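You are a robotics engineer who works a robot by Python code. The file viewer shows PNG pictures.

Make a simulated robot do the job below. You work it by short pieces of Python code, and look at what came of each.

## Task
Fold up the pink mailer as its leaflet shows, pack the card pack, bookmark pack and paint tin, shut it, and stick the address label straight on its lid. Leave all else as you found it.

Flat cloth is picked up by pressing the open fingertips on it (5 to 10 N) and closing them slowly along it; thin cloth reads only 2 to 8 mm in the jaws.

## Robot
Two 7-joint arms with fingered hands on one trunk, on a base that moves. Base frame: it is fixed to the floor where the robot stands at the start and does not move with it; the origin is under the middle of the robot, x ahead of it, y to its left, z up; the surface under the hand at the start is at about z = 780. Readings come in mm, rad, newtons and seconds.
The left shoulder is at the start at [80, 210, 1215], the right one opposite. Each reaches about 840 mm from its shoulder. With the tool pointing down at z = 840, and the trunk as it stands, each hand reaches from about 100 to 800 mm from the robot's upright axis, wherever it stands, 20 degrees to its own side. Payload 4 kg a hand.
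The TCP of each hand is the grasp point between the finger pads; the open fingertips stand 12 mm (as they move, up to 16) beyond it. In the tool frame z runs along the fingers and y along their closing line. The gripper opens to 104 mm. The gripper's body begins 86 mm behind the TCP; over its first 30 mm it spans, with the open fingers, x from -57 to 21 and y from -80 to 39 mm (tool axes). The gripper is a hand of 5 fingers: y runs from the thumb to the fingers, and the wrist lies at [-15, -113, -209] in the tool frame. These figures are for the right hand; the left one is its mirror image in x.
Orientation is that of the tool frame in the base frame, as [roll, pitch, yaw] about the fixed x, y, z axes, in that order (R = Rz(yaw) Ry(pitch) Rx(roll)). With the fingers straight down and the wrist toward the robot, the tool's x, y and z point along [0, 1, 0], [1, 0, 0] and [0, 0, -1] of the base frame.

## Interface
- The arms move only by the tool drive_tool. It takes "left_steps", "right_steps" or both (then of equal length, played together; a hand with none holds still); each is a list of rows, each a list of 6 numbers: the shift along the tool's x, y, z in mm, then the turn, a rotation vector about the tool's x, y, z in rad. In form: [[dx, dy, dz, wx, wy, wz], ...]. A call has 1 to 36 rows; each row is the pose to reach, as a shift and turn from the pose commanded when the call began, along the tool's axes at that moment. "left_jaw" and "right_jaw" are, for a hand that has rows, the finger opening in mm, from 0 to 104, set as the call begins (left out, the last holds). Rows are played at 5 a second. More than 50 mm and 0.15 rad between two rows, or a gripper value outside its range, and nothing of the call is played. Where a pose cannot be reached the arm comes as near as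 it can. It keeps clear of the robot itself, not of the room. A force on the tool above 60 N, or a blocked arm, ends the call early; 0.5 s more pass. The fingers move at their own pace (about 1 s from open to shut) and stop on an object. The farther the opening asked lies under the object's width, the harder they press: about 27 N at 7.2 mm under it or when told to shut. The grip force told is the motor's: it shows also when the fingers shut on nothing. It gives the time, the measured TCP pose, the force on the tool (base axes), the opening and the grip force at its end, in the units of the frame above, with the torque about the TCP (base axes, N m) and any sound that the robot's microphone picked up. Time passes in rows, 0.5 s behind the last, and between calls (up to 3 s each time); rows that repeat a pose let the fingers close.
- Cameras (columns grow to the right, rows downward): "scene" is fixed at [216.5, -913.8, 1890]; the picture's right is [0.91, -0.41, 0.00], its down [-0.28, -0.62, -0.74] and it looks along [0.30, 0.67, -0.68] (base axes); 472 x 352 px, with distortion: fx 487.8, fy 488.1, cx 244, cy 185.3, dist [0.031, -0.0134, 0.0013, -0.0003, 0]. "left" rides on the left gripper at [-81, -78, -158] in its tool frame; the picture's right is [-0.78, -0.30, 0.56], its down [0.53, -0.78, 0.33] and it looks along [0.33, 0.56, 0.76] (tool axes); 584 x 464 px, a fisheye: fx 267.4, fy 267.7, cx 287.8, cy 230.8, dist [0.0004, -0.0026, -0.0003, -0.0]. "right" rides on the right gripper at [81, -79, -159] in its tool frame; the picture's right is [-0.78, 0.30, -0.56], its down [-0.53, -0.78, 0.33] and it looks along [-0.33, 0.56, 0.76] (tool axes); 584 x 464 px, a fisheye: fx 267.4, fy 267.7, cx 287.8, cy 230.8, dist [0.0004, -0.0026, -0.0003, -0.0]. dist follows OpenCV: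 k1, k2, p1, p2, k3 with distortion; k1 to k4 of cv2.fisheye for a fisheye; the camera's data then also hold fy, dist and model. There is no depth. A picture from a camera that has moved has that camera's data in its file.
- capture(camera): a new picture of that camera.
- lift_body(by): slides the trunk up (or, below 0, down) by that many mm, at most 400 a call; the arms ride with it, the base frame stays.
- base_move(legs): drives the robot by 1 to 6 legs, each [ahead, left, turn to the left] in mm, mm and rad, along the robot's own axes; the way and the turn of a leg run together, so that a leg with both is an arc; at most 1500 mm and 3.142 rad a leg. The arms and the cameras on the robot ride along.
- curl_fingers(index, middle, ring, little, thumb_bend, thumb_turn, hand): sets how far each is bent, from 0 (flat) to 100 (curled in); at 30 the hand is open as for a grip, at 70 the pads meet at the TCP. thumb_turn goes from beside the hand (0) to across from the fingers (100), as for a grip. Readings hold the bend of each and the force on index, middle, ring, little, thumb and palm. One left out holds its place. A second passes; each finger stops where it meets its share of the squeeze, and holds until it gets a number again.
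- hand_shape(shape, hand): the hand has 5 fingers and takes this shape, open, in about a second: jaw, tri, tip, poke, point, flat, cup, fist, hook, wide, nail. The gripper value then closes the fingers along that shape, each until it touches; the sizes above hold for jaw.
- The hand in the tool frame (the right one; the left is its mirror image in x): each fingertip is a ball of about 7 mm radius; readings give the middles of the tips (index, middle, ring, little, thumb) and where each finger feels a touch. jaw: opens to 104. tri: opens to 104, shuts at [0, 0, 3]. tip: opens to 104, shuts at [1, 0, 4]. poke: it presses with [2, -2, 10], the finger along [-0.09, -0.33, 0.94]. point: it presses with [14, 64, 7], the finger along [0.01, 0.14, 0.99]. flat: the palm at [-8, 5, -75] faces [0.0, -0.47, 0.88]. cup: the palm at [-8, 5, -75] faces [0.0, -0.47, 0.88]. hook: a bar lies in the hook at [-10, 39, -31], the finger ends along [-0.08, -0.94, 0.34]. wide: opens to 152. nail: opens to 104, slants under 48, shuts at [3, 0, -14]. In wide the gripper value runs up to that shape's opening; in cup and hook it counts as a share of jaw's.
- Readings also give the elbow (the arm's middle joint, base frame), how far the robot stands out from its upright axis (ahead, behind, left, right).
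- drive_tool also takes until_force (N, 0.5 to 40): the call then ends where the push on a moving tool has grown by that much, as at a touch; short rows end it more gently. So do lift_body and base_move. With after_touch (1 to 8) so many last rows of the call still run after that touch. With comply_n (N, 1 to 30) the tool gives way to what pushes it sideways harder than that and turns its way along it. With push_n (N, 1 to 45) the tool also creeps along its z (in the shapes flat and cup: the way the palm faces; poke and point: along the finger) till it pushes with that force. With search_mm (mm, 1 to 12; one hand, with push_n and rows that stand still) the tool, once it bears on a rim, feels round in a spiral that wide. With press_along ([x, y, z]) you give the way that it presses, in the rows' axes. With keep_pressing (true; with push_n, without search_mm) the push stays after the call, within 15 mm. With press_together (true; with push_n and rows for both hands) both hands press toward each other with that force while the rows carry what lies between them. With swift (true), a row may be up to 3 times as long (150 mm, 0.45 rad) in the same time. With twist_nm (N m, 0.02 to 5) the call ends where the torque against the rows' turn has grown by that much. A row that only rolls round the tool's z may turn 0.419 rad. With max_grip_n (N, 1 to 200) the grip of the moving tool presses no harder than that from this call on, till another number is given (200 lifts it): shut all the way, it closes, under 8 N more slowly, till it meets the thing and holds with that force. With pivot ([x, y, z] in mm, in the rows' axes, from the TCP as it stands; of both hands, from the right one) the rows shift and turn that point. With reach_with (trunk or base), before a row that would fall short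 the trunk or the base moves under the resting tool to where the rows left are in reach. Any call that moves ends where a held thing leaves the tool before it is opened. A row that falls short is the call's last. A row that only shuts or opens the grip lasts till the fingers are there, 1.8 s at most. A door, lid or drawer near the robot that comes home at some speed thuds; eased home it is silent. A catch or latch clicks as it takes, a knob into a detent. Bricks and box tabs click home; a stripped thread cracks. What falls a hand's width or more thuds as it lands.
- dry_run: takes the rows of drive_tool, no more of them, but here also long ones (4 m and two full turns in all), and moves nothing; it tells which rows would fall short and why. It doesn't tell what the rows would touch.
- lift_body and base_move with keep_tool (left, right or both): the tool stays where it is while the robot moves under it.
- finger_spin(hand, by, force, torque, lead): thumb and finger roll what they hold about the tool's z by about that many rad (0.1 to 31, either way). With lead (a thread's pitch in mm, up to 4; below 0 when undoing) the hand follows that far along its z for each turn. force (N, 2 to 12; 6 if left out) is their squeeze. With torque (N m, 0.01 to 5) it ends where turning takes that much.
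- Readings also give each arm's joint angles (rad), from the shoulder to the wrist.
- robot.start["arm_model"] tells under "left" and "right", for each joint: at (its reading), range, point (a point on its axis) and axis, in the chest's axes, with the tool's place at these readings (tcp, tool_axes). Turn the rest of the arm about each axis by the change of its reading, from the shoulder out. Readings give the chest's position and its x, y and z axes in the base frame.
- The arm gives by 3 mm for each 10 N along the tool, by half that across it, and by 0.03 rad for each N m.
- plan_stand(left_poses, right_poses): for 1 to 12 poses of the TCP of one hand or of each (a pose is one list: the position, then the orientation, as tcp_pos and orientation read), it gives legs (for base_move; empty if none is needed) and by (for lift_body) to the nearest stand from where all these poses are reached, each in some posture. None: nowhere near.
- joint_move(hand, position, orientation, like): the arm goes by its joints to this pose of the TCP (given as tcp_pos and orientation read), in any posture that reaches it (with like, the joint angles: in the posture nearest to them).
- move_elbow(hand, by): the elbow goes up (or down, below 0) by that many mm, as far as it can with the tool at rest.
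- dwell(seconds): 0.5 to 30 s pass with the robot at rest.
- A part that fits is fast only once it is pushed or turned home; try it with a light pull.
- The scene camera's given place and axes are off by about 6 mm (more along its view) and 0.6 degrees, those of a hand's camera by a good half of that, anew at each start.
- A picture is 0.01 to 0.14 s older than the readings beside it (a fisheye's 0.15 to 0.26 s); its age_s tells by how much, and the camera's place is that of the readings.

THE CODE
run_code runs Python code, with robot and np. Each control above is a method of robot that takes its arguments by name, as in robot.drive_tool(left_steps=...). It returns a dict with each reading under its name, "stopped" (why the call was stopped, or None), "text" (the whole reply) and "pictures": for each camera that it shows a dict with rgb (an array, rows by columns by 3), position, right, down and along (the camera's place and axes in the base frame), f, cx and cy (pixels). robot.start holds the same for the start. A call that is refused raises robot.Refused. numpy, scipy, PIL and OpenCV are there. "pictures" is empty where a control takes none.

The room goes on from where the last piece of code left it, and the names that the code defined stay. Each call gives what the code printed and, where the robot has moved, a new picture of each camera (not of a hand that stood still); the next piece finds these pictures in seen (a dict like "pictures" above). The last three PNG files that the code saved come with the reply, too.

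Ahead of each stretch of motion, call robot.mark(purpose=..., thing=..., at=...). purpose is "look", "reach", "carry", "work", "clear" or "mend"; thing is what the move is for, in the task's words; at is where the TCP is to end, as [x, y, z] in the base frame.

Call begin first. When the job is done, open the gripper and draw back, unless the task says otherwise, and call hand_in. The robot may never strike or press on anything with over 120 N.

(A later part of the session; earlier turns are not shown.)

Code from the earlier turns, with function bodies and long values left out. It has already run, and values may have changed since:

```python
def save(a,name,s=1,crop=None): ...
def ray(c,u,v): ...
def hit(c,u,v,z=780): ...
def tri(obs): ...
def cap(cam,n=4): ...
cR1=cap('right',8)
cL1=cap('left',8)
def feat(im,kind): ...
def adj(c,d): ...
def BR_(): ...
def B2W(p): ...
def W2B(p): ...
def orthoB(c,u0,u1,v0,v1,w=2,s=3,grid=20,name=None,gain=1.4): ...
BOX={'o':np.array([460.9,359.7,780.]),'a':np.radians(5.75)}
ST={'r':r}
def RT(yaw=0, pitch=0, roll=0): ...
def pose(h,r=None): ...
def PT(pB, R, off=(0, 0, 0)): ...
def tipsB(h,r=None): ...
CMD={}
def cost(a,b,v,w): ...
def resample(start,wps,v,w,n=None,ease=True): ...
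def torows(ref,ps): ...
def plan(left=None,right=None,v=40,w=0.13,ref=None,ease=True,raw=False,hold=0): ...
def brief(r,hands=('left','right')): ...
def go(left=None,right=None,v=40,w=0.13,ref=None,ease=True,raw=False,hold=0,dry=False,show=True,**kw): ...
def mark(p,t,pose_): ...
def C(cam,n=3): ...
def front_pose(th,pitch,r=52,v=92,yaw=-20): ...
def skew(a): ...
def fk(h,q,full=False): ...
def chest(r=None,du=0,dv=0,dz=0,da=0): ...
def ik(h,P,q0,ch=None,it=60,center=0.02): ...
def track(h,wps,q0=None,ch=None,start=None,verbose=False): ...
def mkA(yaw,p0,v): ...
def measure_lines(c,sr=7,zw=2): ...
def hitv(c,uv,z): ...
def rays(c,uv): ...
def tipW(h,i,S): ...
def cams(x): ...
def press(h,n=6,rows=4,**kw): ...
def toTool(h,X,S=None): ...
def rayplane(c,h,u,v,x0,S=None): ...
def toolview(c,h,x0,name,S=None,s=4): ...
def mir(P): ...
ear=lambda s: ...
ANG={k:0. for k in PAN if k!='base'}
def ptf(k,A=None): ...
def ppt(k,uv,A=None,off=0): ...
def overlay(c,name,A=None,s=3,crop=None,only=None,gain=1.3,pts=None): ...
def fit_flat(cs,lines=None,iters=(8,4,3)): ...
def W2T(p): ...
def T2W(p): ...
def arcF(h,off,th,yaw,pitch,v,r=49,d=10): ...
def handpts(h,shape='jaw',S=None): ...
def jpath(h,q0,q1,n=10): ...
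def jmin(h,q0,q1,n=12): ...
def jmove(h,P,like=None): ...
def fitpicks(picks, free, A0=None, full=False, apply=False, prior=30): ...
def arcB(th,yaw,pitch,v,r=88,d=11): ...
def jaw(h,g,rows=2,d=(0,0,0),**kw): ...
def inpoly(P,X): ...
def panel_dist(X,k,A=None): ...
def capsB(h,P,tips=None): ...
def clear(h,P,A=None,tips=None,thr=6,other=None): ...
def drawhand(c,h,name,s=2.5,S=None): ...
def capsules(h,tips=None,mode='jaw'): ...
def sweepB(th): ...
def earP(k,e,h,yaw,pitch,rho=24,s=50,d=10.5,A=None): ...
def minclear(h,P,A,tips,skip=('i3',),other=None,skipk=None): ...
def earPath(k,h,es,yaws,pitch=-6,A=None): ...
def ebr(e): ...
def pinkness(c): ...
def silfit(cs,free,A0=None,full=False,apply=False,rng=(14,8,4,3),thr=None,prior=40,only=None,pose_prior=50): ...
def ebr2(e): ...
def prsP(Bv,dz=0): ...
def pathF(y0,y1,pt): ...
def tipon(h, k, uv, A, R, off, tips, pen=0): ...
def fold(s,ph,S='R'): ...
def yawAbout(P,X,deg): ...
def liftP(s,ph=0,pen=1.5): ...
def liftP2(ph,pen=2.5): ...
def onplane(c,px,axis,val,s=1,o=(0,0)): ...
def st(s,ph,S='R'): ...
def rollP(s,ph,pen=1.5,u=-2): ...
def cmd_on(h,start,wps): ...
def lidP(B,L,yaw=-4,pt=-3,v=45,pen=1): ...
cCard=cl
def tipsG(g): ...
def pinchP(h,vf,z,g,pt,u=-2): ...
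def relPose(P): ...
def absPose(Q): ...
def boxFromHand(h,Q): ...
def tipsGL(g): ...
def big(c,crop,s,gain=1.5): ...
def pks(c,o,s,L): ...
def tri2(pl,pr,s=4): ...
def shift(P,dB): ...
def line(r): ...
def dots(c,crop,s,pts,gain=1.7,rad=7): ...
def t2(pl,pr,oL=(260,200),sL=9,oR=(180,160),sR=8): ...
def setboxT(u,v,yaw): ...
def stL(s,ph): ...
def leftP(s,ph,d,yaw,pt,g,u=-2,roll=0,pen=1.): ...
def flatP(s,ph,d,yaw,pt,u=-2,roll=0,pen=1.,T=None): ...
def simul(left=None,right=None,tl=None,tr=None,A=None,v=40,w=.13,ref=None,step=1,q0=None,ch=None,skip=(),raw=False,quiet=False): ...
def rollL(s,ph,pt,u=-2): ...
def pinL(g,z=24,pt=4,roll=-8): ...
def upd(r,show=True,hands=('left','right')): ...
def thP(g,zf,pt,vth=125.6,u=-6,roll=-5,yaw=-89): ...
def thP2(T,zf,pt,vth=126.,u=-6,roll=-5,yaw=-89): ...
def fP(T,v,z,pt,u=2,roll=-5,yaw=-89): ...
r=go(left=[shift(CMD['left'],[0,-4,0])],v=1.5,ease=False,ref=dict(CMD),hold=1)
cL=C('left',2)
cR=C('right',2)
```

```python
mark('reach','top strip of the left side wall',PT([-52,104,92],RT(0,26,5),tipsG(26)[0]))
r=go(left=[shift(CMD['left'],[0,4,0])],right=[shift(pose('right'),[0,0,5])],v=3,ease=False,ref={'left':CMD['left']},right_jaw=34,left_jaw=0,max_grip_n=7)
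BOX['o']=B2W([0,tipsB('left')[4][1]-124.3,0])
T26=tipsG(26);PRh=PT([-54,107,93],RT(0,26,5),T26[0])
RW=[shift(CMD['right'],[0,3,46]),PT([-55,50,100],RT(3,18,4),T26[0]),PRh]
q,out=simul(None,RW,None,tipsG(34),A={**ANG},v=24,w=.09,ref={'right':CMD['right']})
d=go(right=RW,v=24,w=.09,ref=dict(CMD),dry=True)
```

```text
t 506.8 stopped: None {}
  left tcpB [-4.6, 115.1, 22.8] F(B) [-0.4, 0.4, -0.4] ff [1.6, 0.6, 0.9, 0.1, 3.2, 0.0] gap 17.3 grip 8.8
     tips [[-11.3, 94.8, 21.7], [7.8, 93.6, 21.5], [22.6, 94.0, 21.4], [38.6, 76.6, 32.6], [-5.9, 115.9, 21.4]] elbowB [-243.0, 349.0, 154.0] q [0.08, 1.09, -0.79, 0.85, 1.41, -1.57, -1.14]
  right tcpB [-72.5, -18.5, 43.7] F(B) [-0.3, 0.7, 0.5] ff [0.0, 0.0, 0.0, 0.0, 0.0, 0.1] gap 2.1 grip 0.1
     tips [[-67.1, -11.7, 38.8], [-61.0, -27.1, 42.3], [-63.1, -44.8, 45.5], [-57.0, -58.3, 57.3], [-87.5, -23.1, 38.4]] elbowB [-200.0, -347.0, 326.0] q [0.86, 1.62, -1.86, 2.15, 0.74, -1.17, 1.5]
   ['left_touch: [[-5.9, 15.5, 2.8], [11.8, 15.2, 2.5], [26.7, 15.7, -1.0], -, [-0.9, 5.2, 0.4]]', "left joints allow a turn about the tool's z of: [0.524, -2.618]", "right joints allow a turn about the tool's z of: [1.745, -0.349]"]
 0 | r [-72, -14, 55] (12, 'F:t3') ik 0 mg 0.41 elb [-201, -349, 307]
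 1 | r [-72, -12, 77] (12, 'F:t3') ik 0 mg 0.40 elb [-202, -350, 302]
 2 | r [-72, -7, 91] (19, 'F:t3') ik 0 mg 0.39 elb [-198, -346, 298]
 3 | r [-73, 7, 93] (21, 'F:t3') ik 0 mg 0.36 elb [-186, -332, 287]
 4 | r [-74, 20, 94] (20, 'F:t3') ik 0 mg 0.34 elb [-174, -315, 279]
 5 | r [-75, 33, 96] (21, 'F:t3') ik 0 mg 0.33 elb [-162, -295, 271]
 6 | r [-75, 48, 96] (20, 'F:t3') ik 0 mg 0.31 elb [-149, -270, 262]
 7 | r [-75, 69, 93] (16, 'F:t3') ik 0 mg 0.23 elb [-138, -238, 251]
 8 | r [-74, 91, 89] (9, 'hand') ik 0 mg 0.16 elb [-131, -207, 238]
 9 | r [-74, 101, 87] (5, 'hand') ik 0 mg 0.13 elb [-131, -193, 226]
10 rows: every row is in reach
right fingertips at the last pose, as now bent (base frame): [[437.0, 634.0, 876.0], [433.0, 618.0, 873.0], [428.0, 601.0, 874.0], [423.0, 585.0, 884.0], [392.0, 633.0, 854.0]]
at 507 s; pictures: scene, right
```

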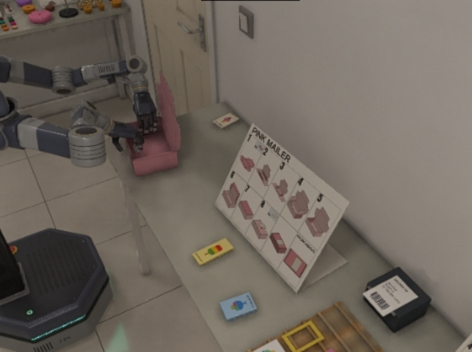

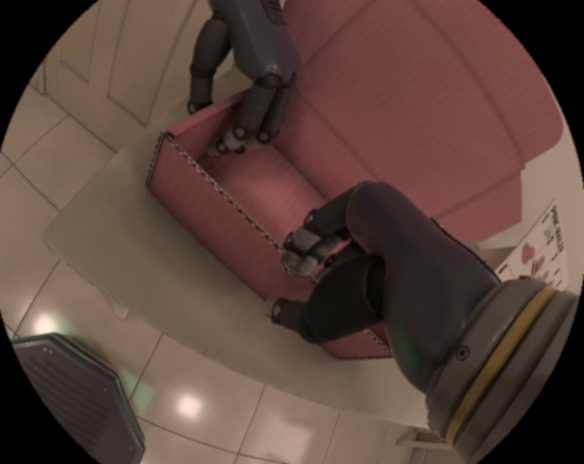

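```python
for yw,pt in ((8,26),(14,26),(20,26),(14,20)):
    P=PT([-50,109,78],RT(yw,pt,5),T26[0]);qq=ik('right',P,q['right']);print(yw,pt,clear('right',P,ANG,T26,thr=5,other=capsB('left',pose('left'))),round(qq[3],2),W2B(P[0]+T26@P[1].T)[[1,4]].round().tolist())
RP=RT(14,24,5);PRh=PT([-56,107,93],RP,T26[0])
RW=[shift(CMD['right'],[0,3,46]),PT([-56,50,100],RT(9,16,4),T26[0]),PRh]
r=go(right=RW,v=22,w=.08,ref=dict(CMD),right_jaw=26,max_grip_n=200)
brief(r,('left',))
cL=C('left',4);cR=C('right',4)
tl_=tipsB('left');tr_=tipsB('right')
save(dots(cR,(214,200,324,340),9,[tr_[0],tr_[1],tr_[4],tl_[4]],1.5),'r.png');save(dots(cL,(264,140,404,300),8,[tr_[0],tr_[4],tl_[4]],1.6),'l.png')
```

```text
8 26 {'F:t3': 2, 'hand:m2-palm': 8, 'iL:i3': 2, 'rL:i3': -1, 'sL:i3': 5} 0.36 [[-48.0, 92.0, 77.0], [-86.0, 100.0, 61.0]]
14 26 {'F:t3': 1, 'hand:m2-palm': 6, 'iL:i3': 2, 'rL:i3': -1, 'sL:i3': 5} 0.43 [[-46.0, 93.0, 77.0], [-85.0, 96.0, 61.0]]
20 26 {'F:t3': -1, 'hand:m2-palm': 4, 'iL:i3': 2, 'rL:i3': -1, 'sL:i3': 5} 0.4 [[-44.0, 93.0, 77.0], [-83.0, 92.0, 61.0]]
14 20 {'F:t3': 2, 'hand:m2-palm': 3, 'iL:i3': 2, 'rL:i3': -1, 'sL:i3': 5} 0.44 [[-46.0, 93.0, 77.0], [-86.0, 95.0, 65.0]]
t 509.3 stopped: None {}
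  right tcpB [-75.3, 99.4, 87.5] F(B) [0.4, -1.2, 0.0] ff [0.0, 0.0, 0.0, 0.0, 0.2, 0.1] gap 26.9 grip 0.1
     tips [[-57.9, 109.9, 92.1], [-53.3, 93.8, 90.7], [-49.4, 76.7, 93.0], [-49.1, 59.5, 104.2], [-93.1, 96.0, 76.2]] elbowB [-135.0, -241.0, 300.0] q [0.48, 1.52, -1.92, 2.18, 0.25, -1.49, 1.92]
   ['left_touch: [[-6.4, 13.5, 3.7], [10.9, 13.6, 2.2], [27.1, 13.1, -1.0], -, [-0.8, 4.4, 1.8]]', "right joints allow a turn about the tool's z of: [1.222, -0.698]"]
t 509.3 stopped: None {}
  left tcpB [-4.4, 123.9, 22.7] F(B) [0.4, -0.1, 0.3] ff [1.0, 1.2, 0.5, 0.1, 2.6, 0.0] gap 13.4 grip 7.0
     tips [[-11.2, 103.6, 21.6], [6.3, 104.3, 20.3], [22.7, 102.8, 21.3], [38.6, 84.7, 33.0], [-5.7, 124.8, 21.3]] elbowB [-244.0, 354.0, 159.0] q [0.08, 1.09, -0.79, 0.85, 1.4, -1.57, -1.14]
   ['left_touch: [[-6.4, 13.5, 3.7], [10.9, 13.6, 2.2], [27.1, 13.1, -1.0], -, [-0.8, 4.4, 1.8]]', "right joints allow a turn about the tool's z of: [1.222, -0.698]"]
at 509 s; pictures: scene, right, left, r.png, l.png
```

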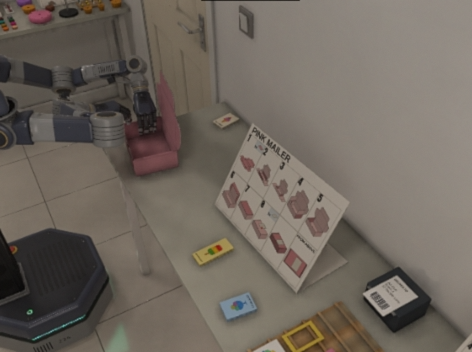

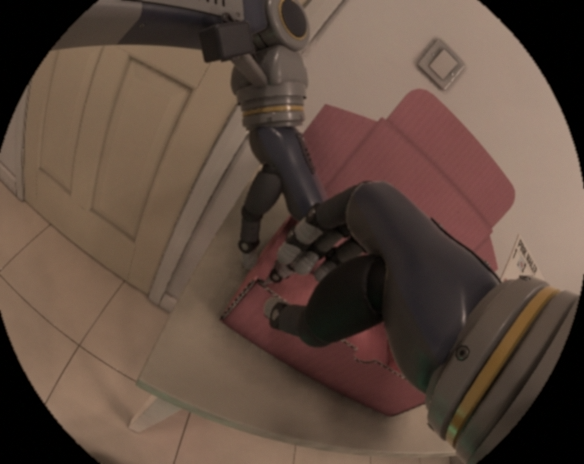

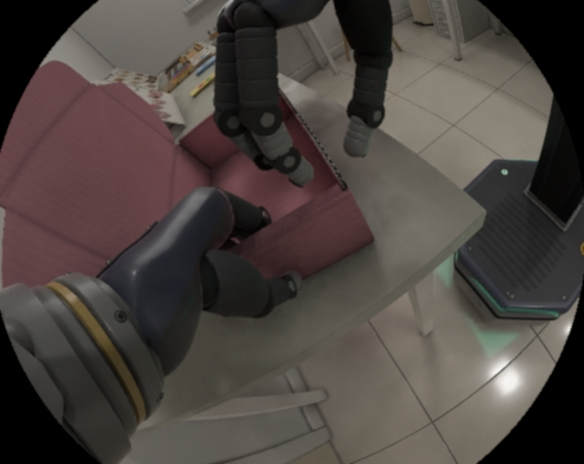

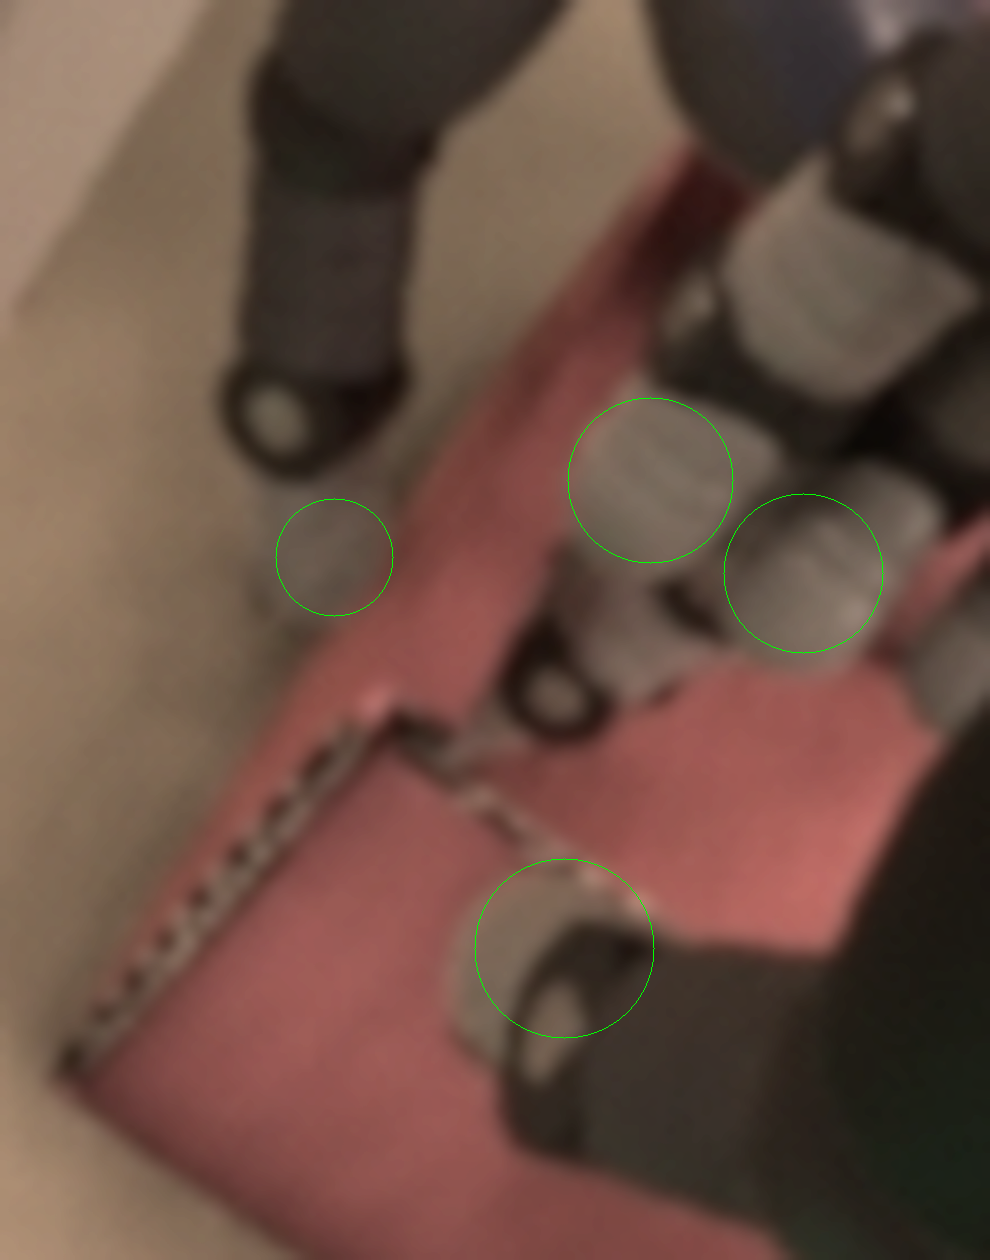

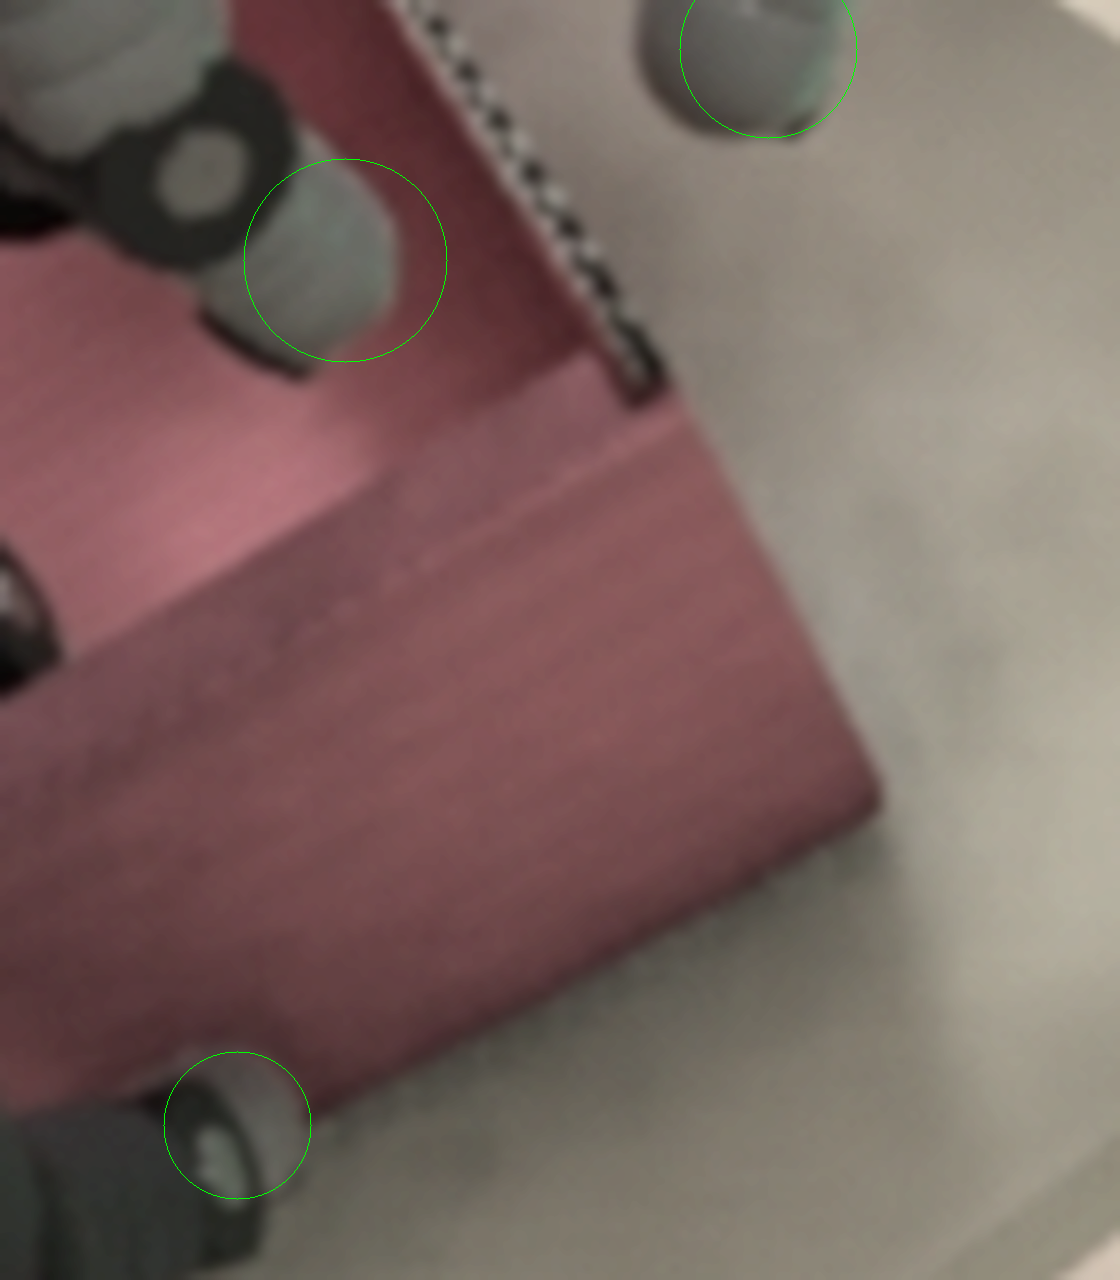

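```python
for n,pl,pr in [('strip inner',(585,350),(462,728)),('wall top',(675,400),(378,695)),('base corner',(882,797),(62,1072)),('index',(300,262),(648,482)),('front top',(650,365),(405,730))]:
    print(n,*t2(pl,pr,(264,140),8,(214,200),9))
print(tr_[0])
for px in [(585,350),(300,505),(70,655)]: print('L edge',onplane(cL,px,2,70.5,8,(264,140)).round(1))
for px in [(462,728),(555,545)]: print('R edge',onplane(cR,px,2,70.5,9,(214,200)).round(1))
```

```text
strip inner [-69.4 108.8  69.1] [array([2. , 1.4]), array([ 1.9, -0.4])]
wall top [-73.  116.8  69.2] [array([1.3, 0.9]), array([ 1.2, -0.1])]
base corner [-73.4 116.4   0.6] [array([1.3, 0.9]), array([1.3, 0. ])]
index [-55.7 108.9  91.6] [array([2. , 1.4]), array([ 1.6, -0.5])]
front top [-73.1 112.8  68.4] [array([2.1, 1.5]), array([ 2. , -0.3])]
[-57.94060731 109.92478951  92.13350314]
L edge [-68.8 108.2  70.5]
L edge [-44.1 107.   70.5]
L edge [-22.5 108.2  70.5]
R edge [-72.6 110.2  70.5]
R edge [-44.  110.7  70.5]
at 509 s; pictures: none, as the robot has not moved
```

```python
def line2(r):
    t=tipsB('right',r);l=tipsB('left',r)
    print(r['clock'],str(r['stopped'])[:40],'R idx',t[0].round(1),r['right_finger forces'],(np.array(r['right_contact_force'])@BR_()).round(1),'| L',l[0].round(1),l[4].round(1),r['left_finger forces'],r.get('heard'))
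Pq=shift(CMD['right'],[3,1.3,-11])
mark('work','top strip of the left side wall: press the tabs home',shift(Pq,[0,0,-4]))
r=go(right=[Pq,shift(Pq,[1,0,-13])],v=4,ease=False,ref=dict(CMD),show=False);line2(r)
for d in (6,6):
    if r['stopped'] or 'heard' in r: break
    r=go(right=[shift(CMD['right'],[0.5,0,-d])],v=3,ease=False,ref=dict(CMD),show=False);line2(r)
cL=C('left',2);cR=C('right',2)
save(big(cR,(214,200,324,340),9),'r.png');save(big(cL,(264,140,404,300),8,1.6),'l.png')
```

```text
HEARD click, click
511.2 None R idx [-53.2 112.4  77.7] [16.5, 0.1, 0.1, 0.0, 0.1, 0.0] [-2.5 -2.  16.2] | L [-11.1 102.4  22. ] [ -6.4 124.5  21.3] [1.6, 0.9, 0.3, 0.0, 3.3, 0.0] click, click
at 512 s; pictures: scene, right, r.png, l.png
```

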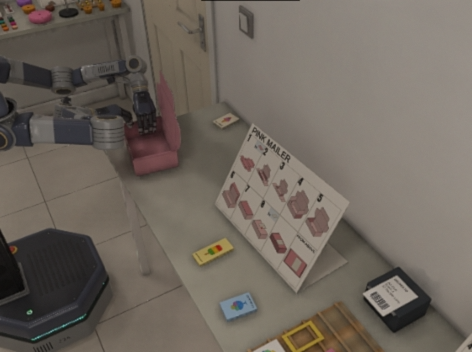

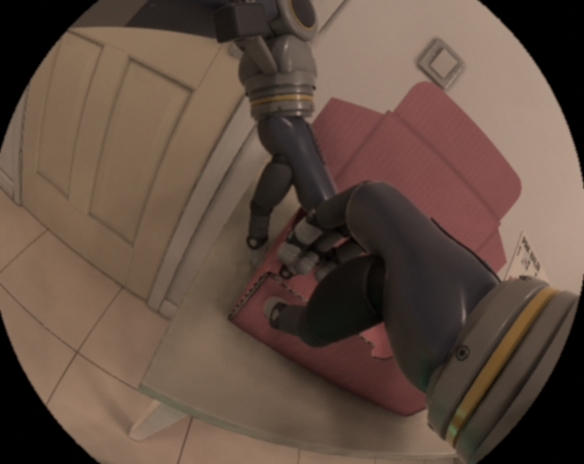

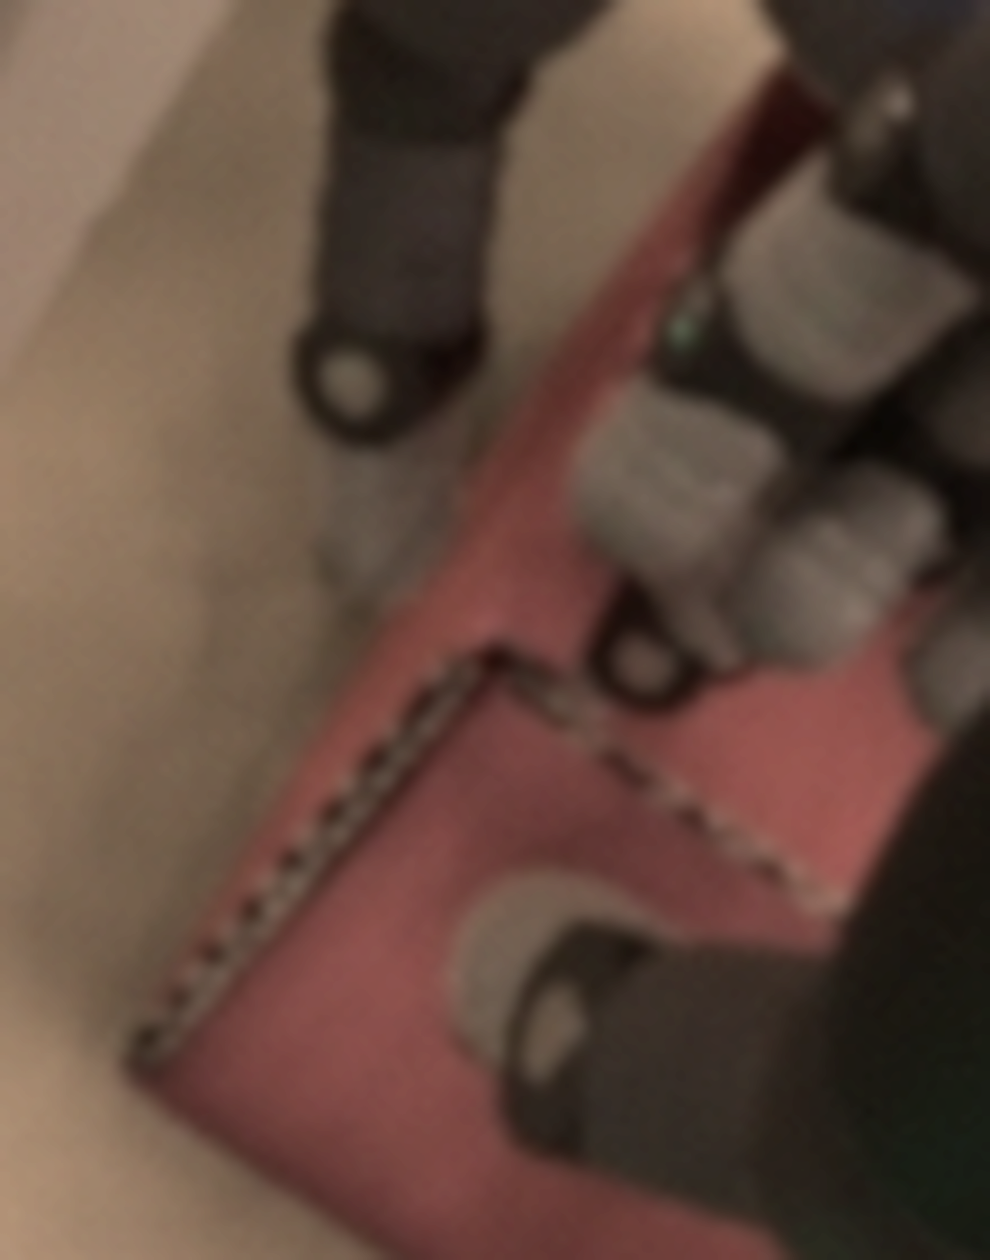

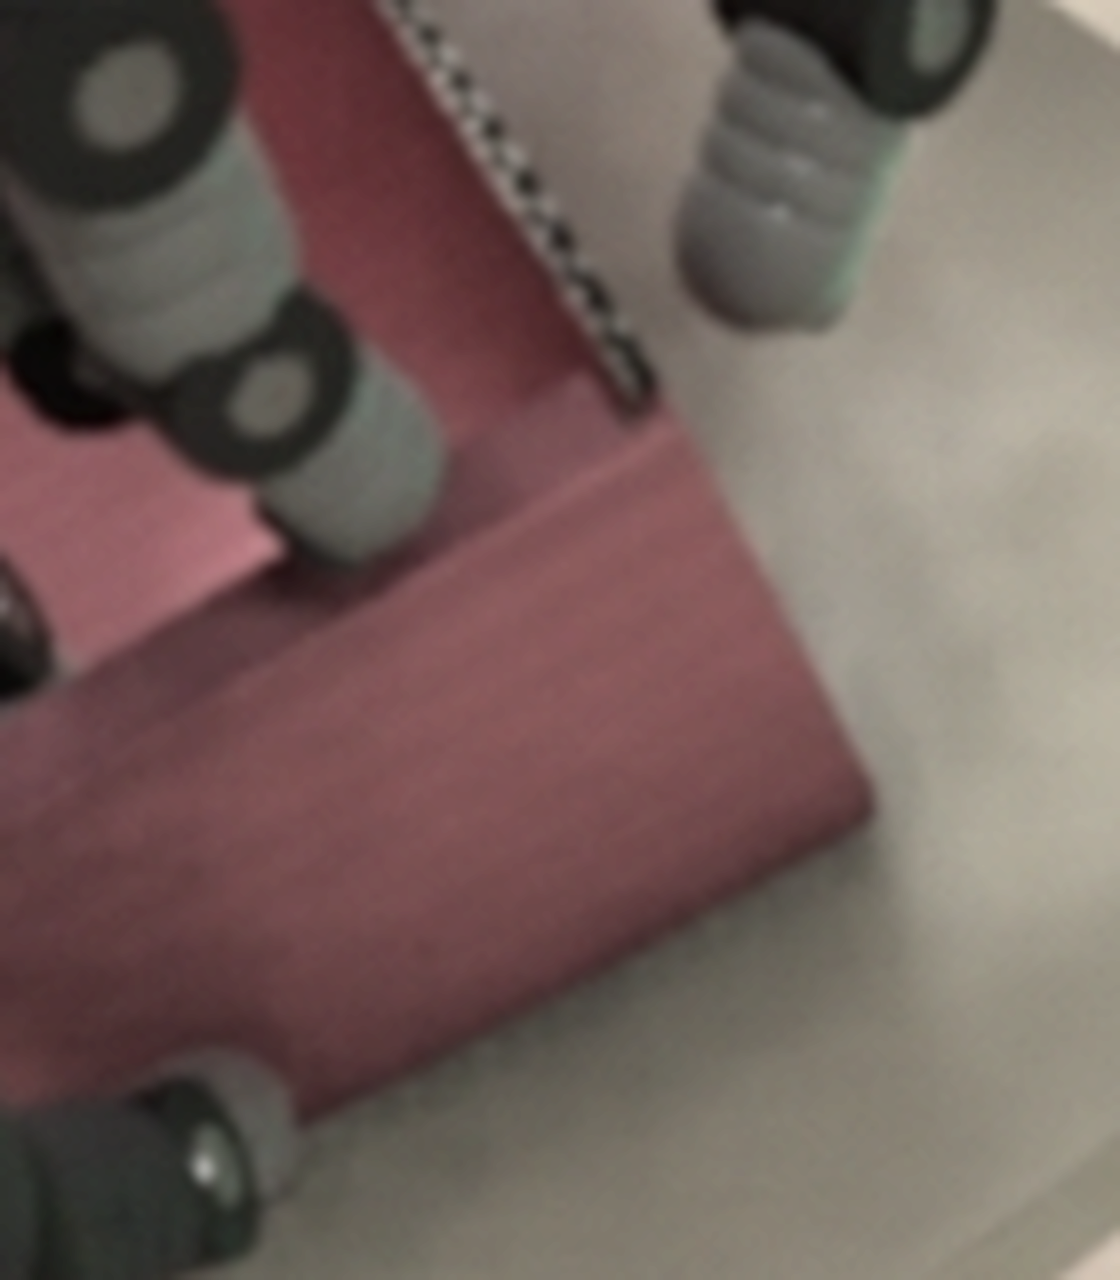

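```python
print({k:np.round(np.array(c['position'])).tolist() for k,c in (('cCard',cCard),('cL1',cL1),('cR1',cR1))})
save(big(cCard,(270,110,360,190),10,1.5),'a.png');save(big(cL1,(240,110,330,190),10,1.5),'b.png');save(big(cR1,(70,50,160,130),10,1.3),'c.png')
pp,RR,pts,_=fk('left',np.array(ST['r']['left_joint angles']),True);print(np.round(pts),np.linalg.norm(pts[3]-pts[1]),np.linalg.norm(pts[5]-pts[3]))
print(W2T(np.array(ST['r']['chest position'])))
```

```text
{'cCard': [413.0, 555.0, 1191.0], 'cL1': [319.0, 485.0, 1188.0], 'cR1': [506.0, 281.0, 1175.0]}
[[  77.  208.   71.]
 [  77.  208.    1.]
 [ 157.  214.  -40.]
 [ 336.  242. -148.]
 [ 411.  187. -117.]
 [ 587.   91.  -82.]
 [ 573.   47. -135.]] 300.69789512308375 300.6762286108188
[-475.3260439   309.53074739  305.6       ]
at 512 s; pictures: a.png, b.png, c.png
```

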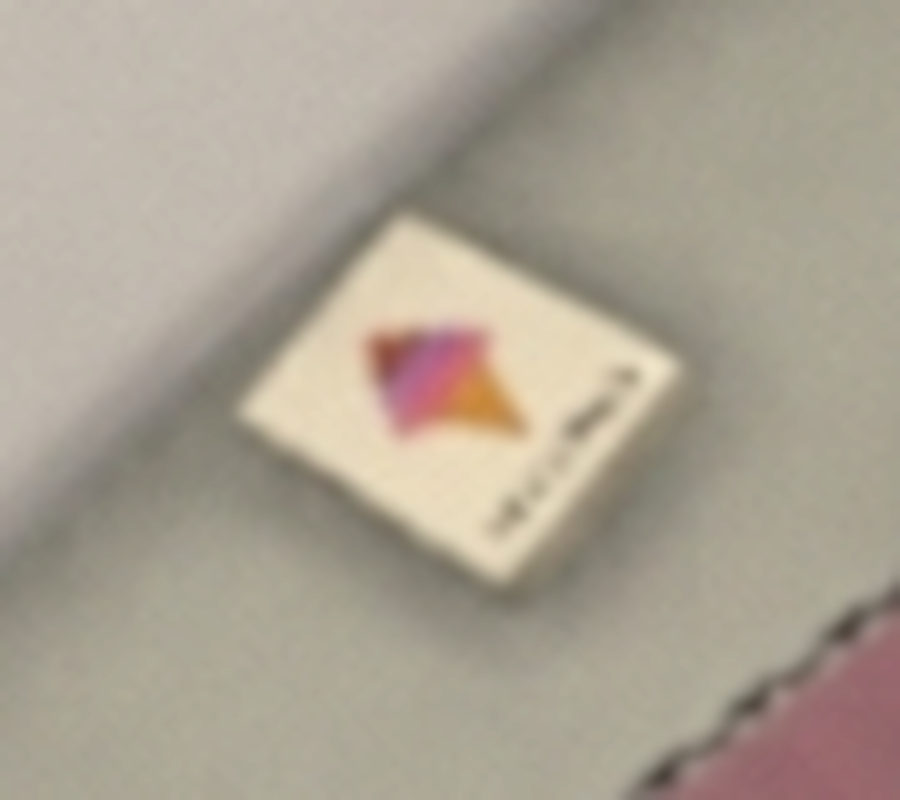

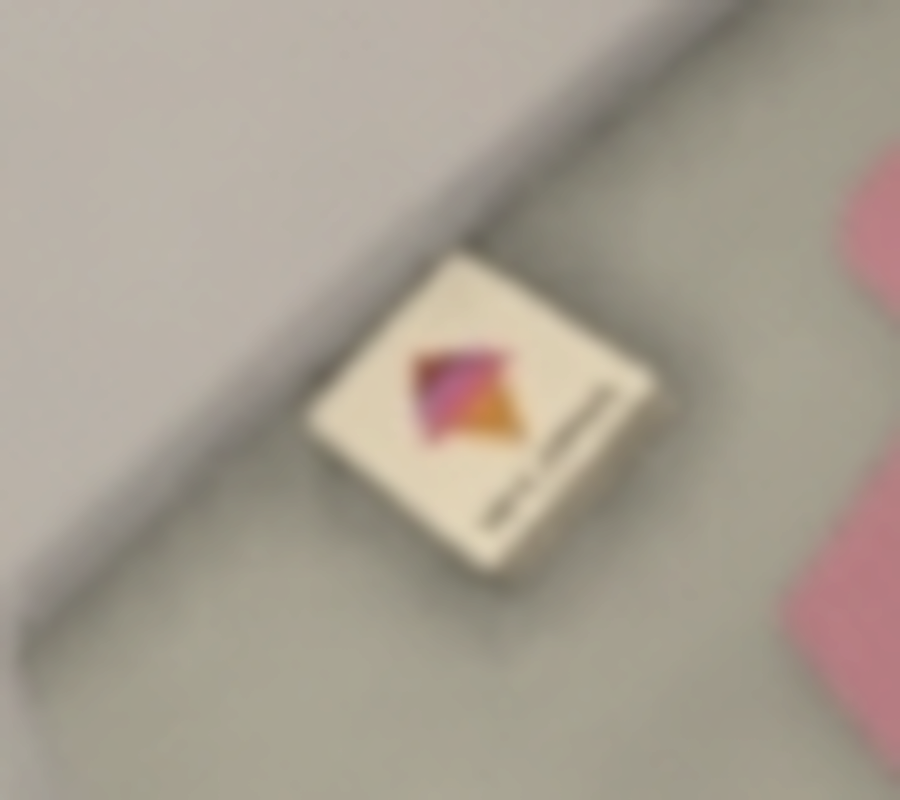

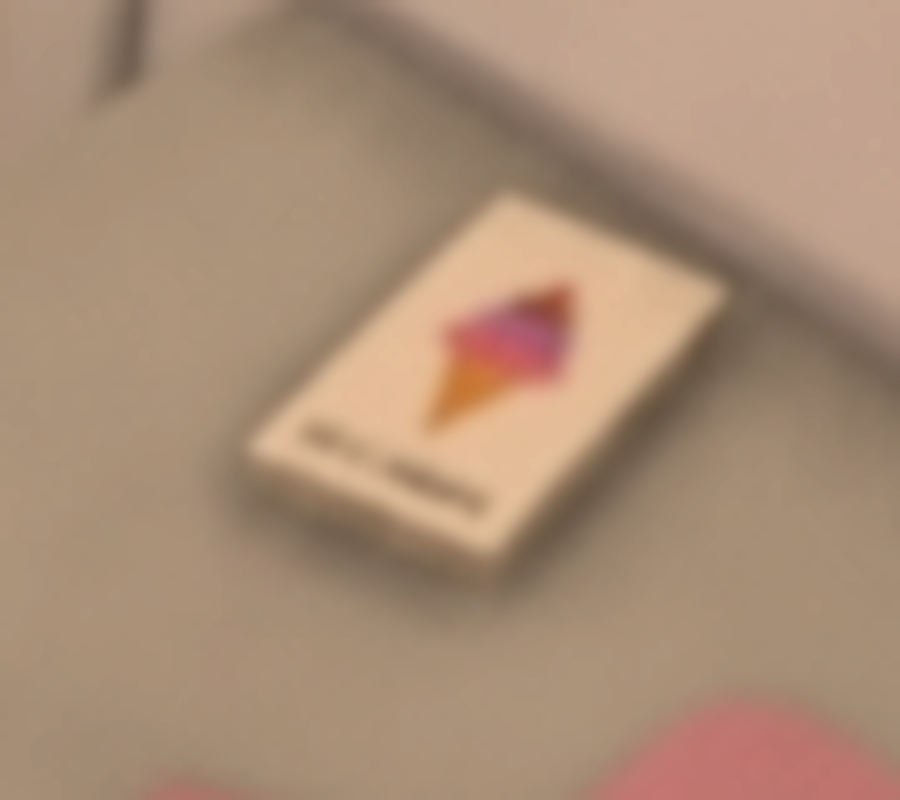

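```python
def px(p,s,o): return (np.array(p)+.5)/s-.5+o
cA_,cB_,cC_=cCard,cL1,cR1
pts={'BL':[(236,410),(305,418),(510,190)],'BR':[(403,210),(457,248),(730,287)],'FR':[(686,367),(660,382),(495,557)],'FL':[(502,588),(490,575),(245,447)]}
for k,v in pts.items():
    X,e=tri([(cA_,*px(v[0],10,(270,110))),(cB_,*px(v[1],10,(240,110))),(cC_,*px(v[2],10,(70,50)))]);print(k,W2T(X).round(1),e)
def onT(c,p,z=0):
    d=ray(c,*p);o=np.array(c['position']);return W2T(o+d*(780.5+z-o[2])/d[2])
for k,v in pts.items(): print(k,[onT(c,px(p,10,o),12).round(1).tolist() for c,p,o in zip((cA_,cB_,cC_),v,((270,110),(240,110),(70,50)))])
print('table back edge',onT(cA_,px((5,575),10,(270,110))),onT(cA_,px((620,10),10,(270,110))),onT(cC_,px((310,10),10,(70,50))),onT(cC_,px((890,375),10,(70,50))))
```

```text
BL [413.6 227.6   7.5] [array([-1. ,  1.1]), array([ 0.2, -1.6]), array([-0.5,  1. ])]
BR [423.1 170.4   8.5] [array([-1.2,  1.2]), array([ 0.4, -1.8]), array([-0.7,  1. ])]
FR [336.  153.6   5.1] [array([-1.3,  1. ]), array([ 0.7, -1.5]), array([-0.6,  0.8])]
FL [322.8 211.3   7.3] [array([-1. ,  1.3]), array([ 0.3, -1.6]), array([-0.4,  0.9])]
BL [[409.3, 224.1, 12.0], [403.2, 229.1, 12.0], [412.5, 225.7, 12.0]]
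BR [[419.6, 166.9, 12.0], [413.7, 173.6, 12.0], [423.1, 169.4, 12.0]]
FR [[329.5, 151.2, 12.0], [325.6, 156.8, 12.0], [333.0, 150.1, 12.0]]
FL [[319.4, 208.0, 12.0], [314.2, 213.0, 12.0], [321.5, 208.8, 12.0]]
table back edge [436.55004885 290.09006616   0.        ] [433.72069439  97.53079357   0.        ] [438.46009276 320.69019229   0.        ] [439.24251159 133.73962272   0.        ]
at 512 s; pictures: none, as the robot has not moved
```

```python
cL=C('left',3);cR=C('right',3);cS=cap('scene',4)
save(big(cL,(380,130,584,410),4,1.4),'l.png');save(big(cR,(100,340,260,464),6,1.4),'r.png');save(big(cS,(0,20,472,352),3,1.4),'s.png')
```

```text
at 512 s; pictures: l.png, r.png, s.png
```

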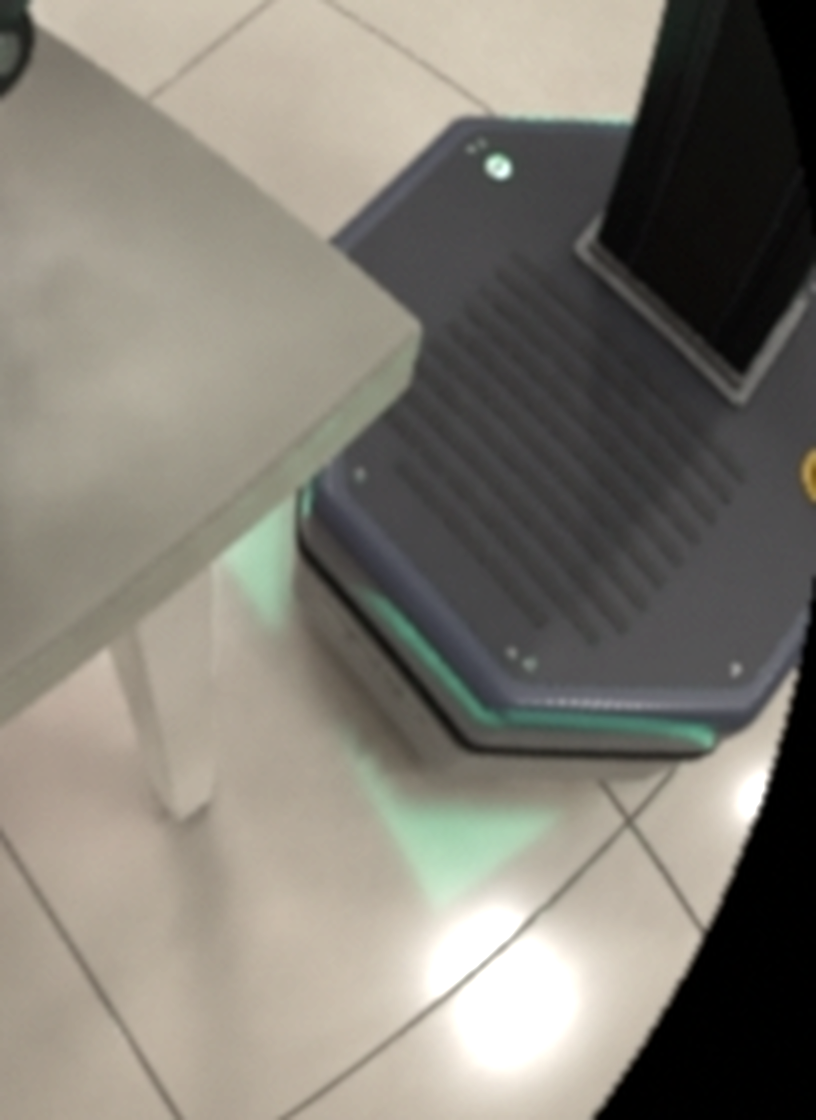

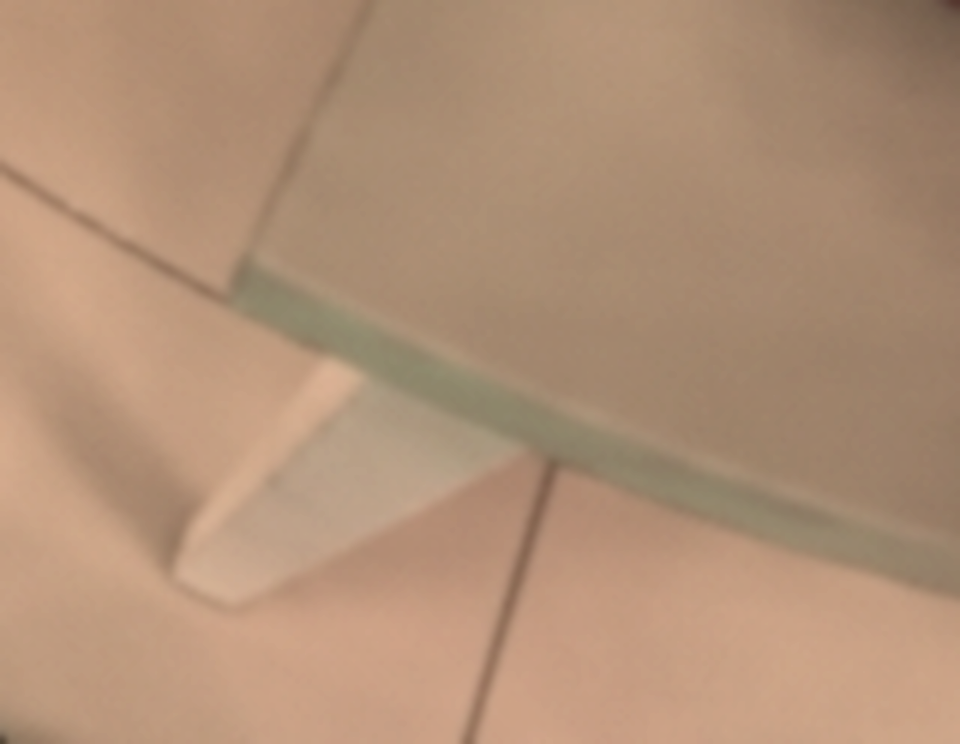

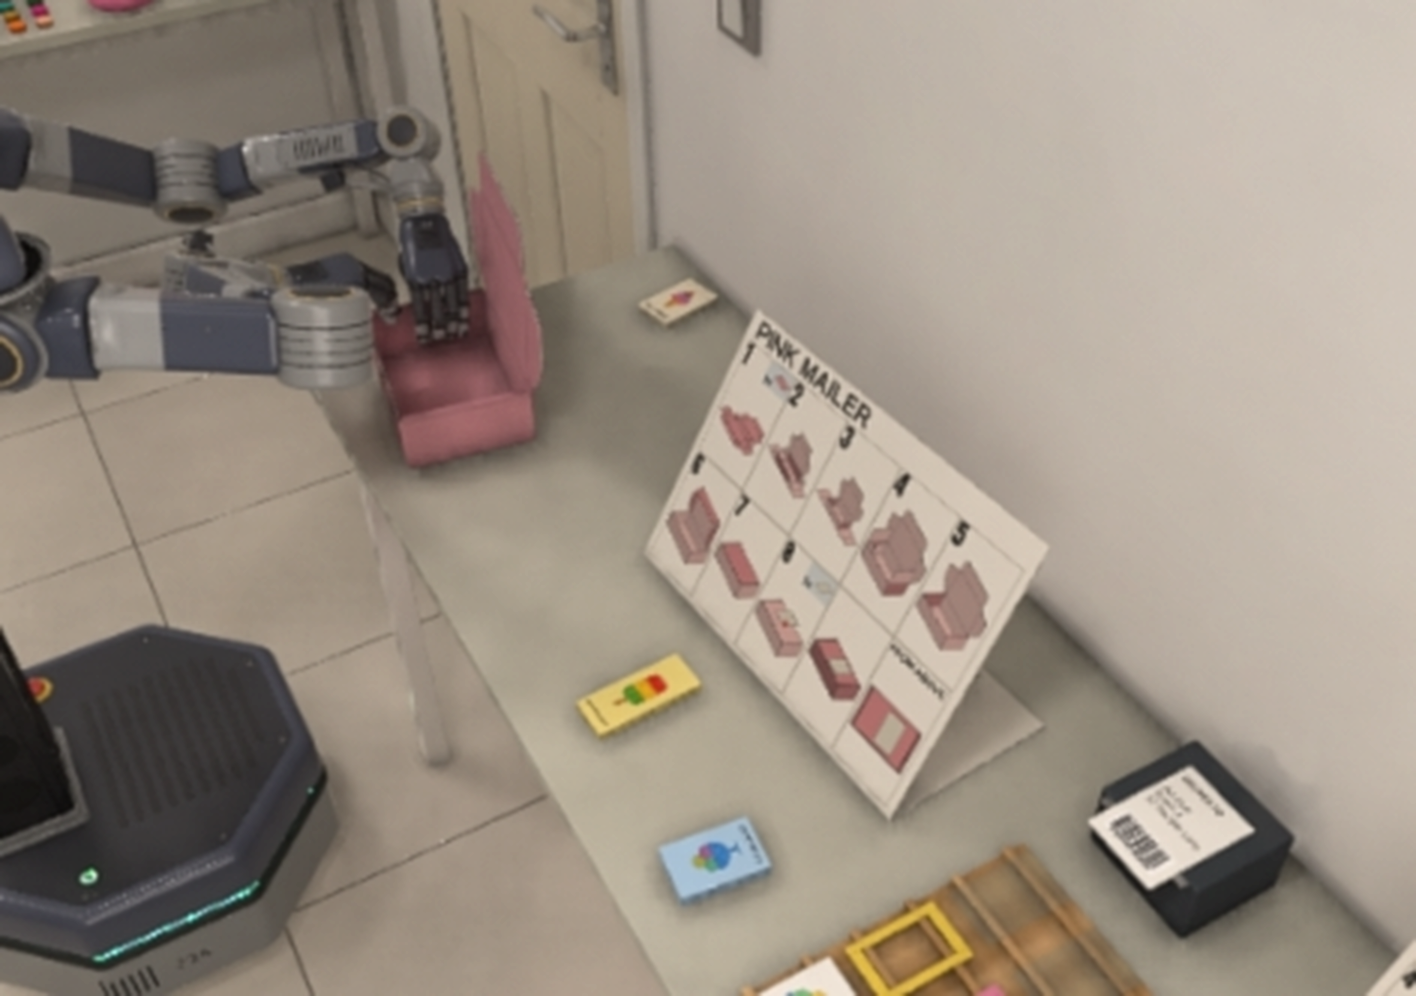

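```python
print('foot',onT(cL,px((180,822),4,(380,130)),-780.5).round(),onT(cL,px((212,800),4,(380,130)),-780.5).round(),onT(cR,px((175,578),6,(100,340)),-780.5).round(),onT(cR,px((232,606),6,(100,340)),-780.5).round())
print('table corner',onT(cL,px((421,325),4,(380,130))).round(),onT(cR,px((250,255),6,(100,340))).round())
for p in [(297,540),(468,750),(700,755)]: print('base',onT(cL,px(p,4,(380,130)),-780.5+240).round())
r=ST['r'];print(r['robot x, y, heading'],W2T([*r['robot x, y, heading'][:2],780]))
pk=pks(cL,(0,0),1,[('base',(-74.4,116),(373,239.5)),('sL',(-74.6,183.5),(348,191))])+pks(cR,(0,0),1,[('base',(-74.4,116),(229,318)),('sL',(-74.6,183.5),(268,272)),('base',(-74.4,-116),(404,416)),('F',(-132,0),(378,357))])
A,R,t=fitpicks(pk,[],apply=True)
A,R,t=silfit([cL,cR],['B','L'],only=['base','T','fL','fR','L','sL'],rng=(8,5,4,3),apply=True)
print(W2T(BOX['o']),np.degrees(BOX['a'])-5.81)
overlay(cR,'r.png',s=2);overlay(cL,'l.png',s=2)
```

```text
foot [ -39.  299. -780.] [ -72.  301. -780.] [ -65.  297. -780.] [ -65.  264. -780.]
table corner [-99. 331.   0.] [-100.  330.    0.]
base [-208.  222. -541.]
base [-206.  412. -540.]
base [-334.  539. -540.]
[-52.5, 613.5, 0.099] [-482.52457745  306.94596216   -0.5       ]
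pose [1.6 0.7 0.3] {} res [[-0.9, 0.2], [-2.0, -0.9], [-1.8, 1.1], [-2.1, 1.2], [0.8, 0.5], [-3.4, -1.1]]
pose [ 2.  -2.2  0.8] {'B': 89.3, 'L': -3.8} rms 0.33 {'base': 11, 'T': 52, 'fR': 28, 'sL': 14, 'fL': 15, 'L': 2}
[ 40.29570116 158.16852433   0.        ] -8.81495181426224
at 512 s; pictures: r.png, l.png
```

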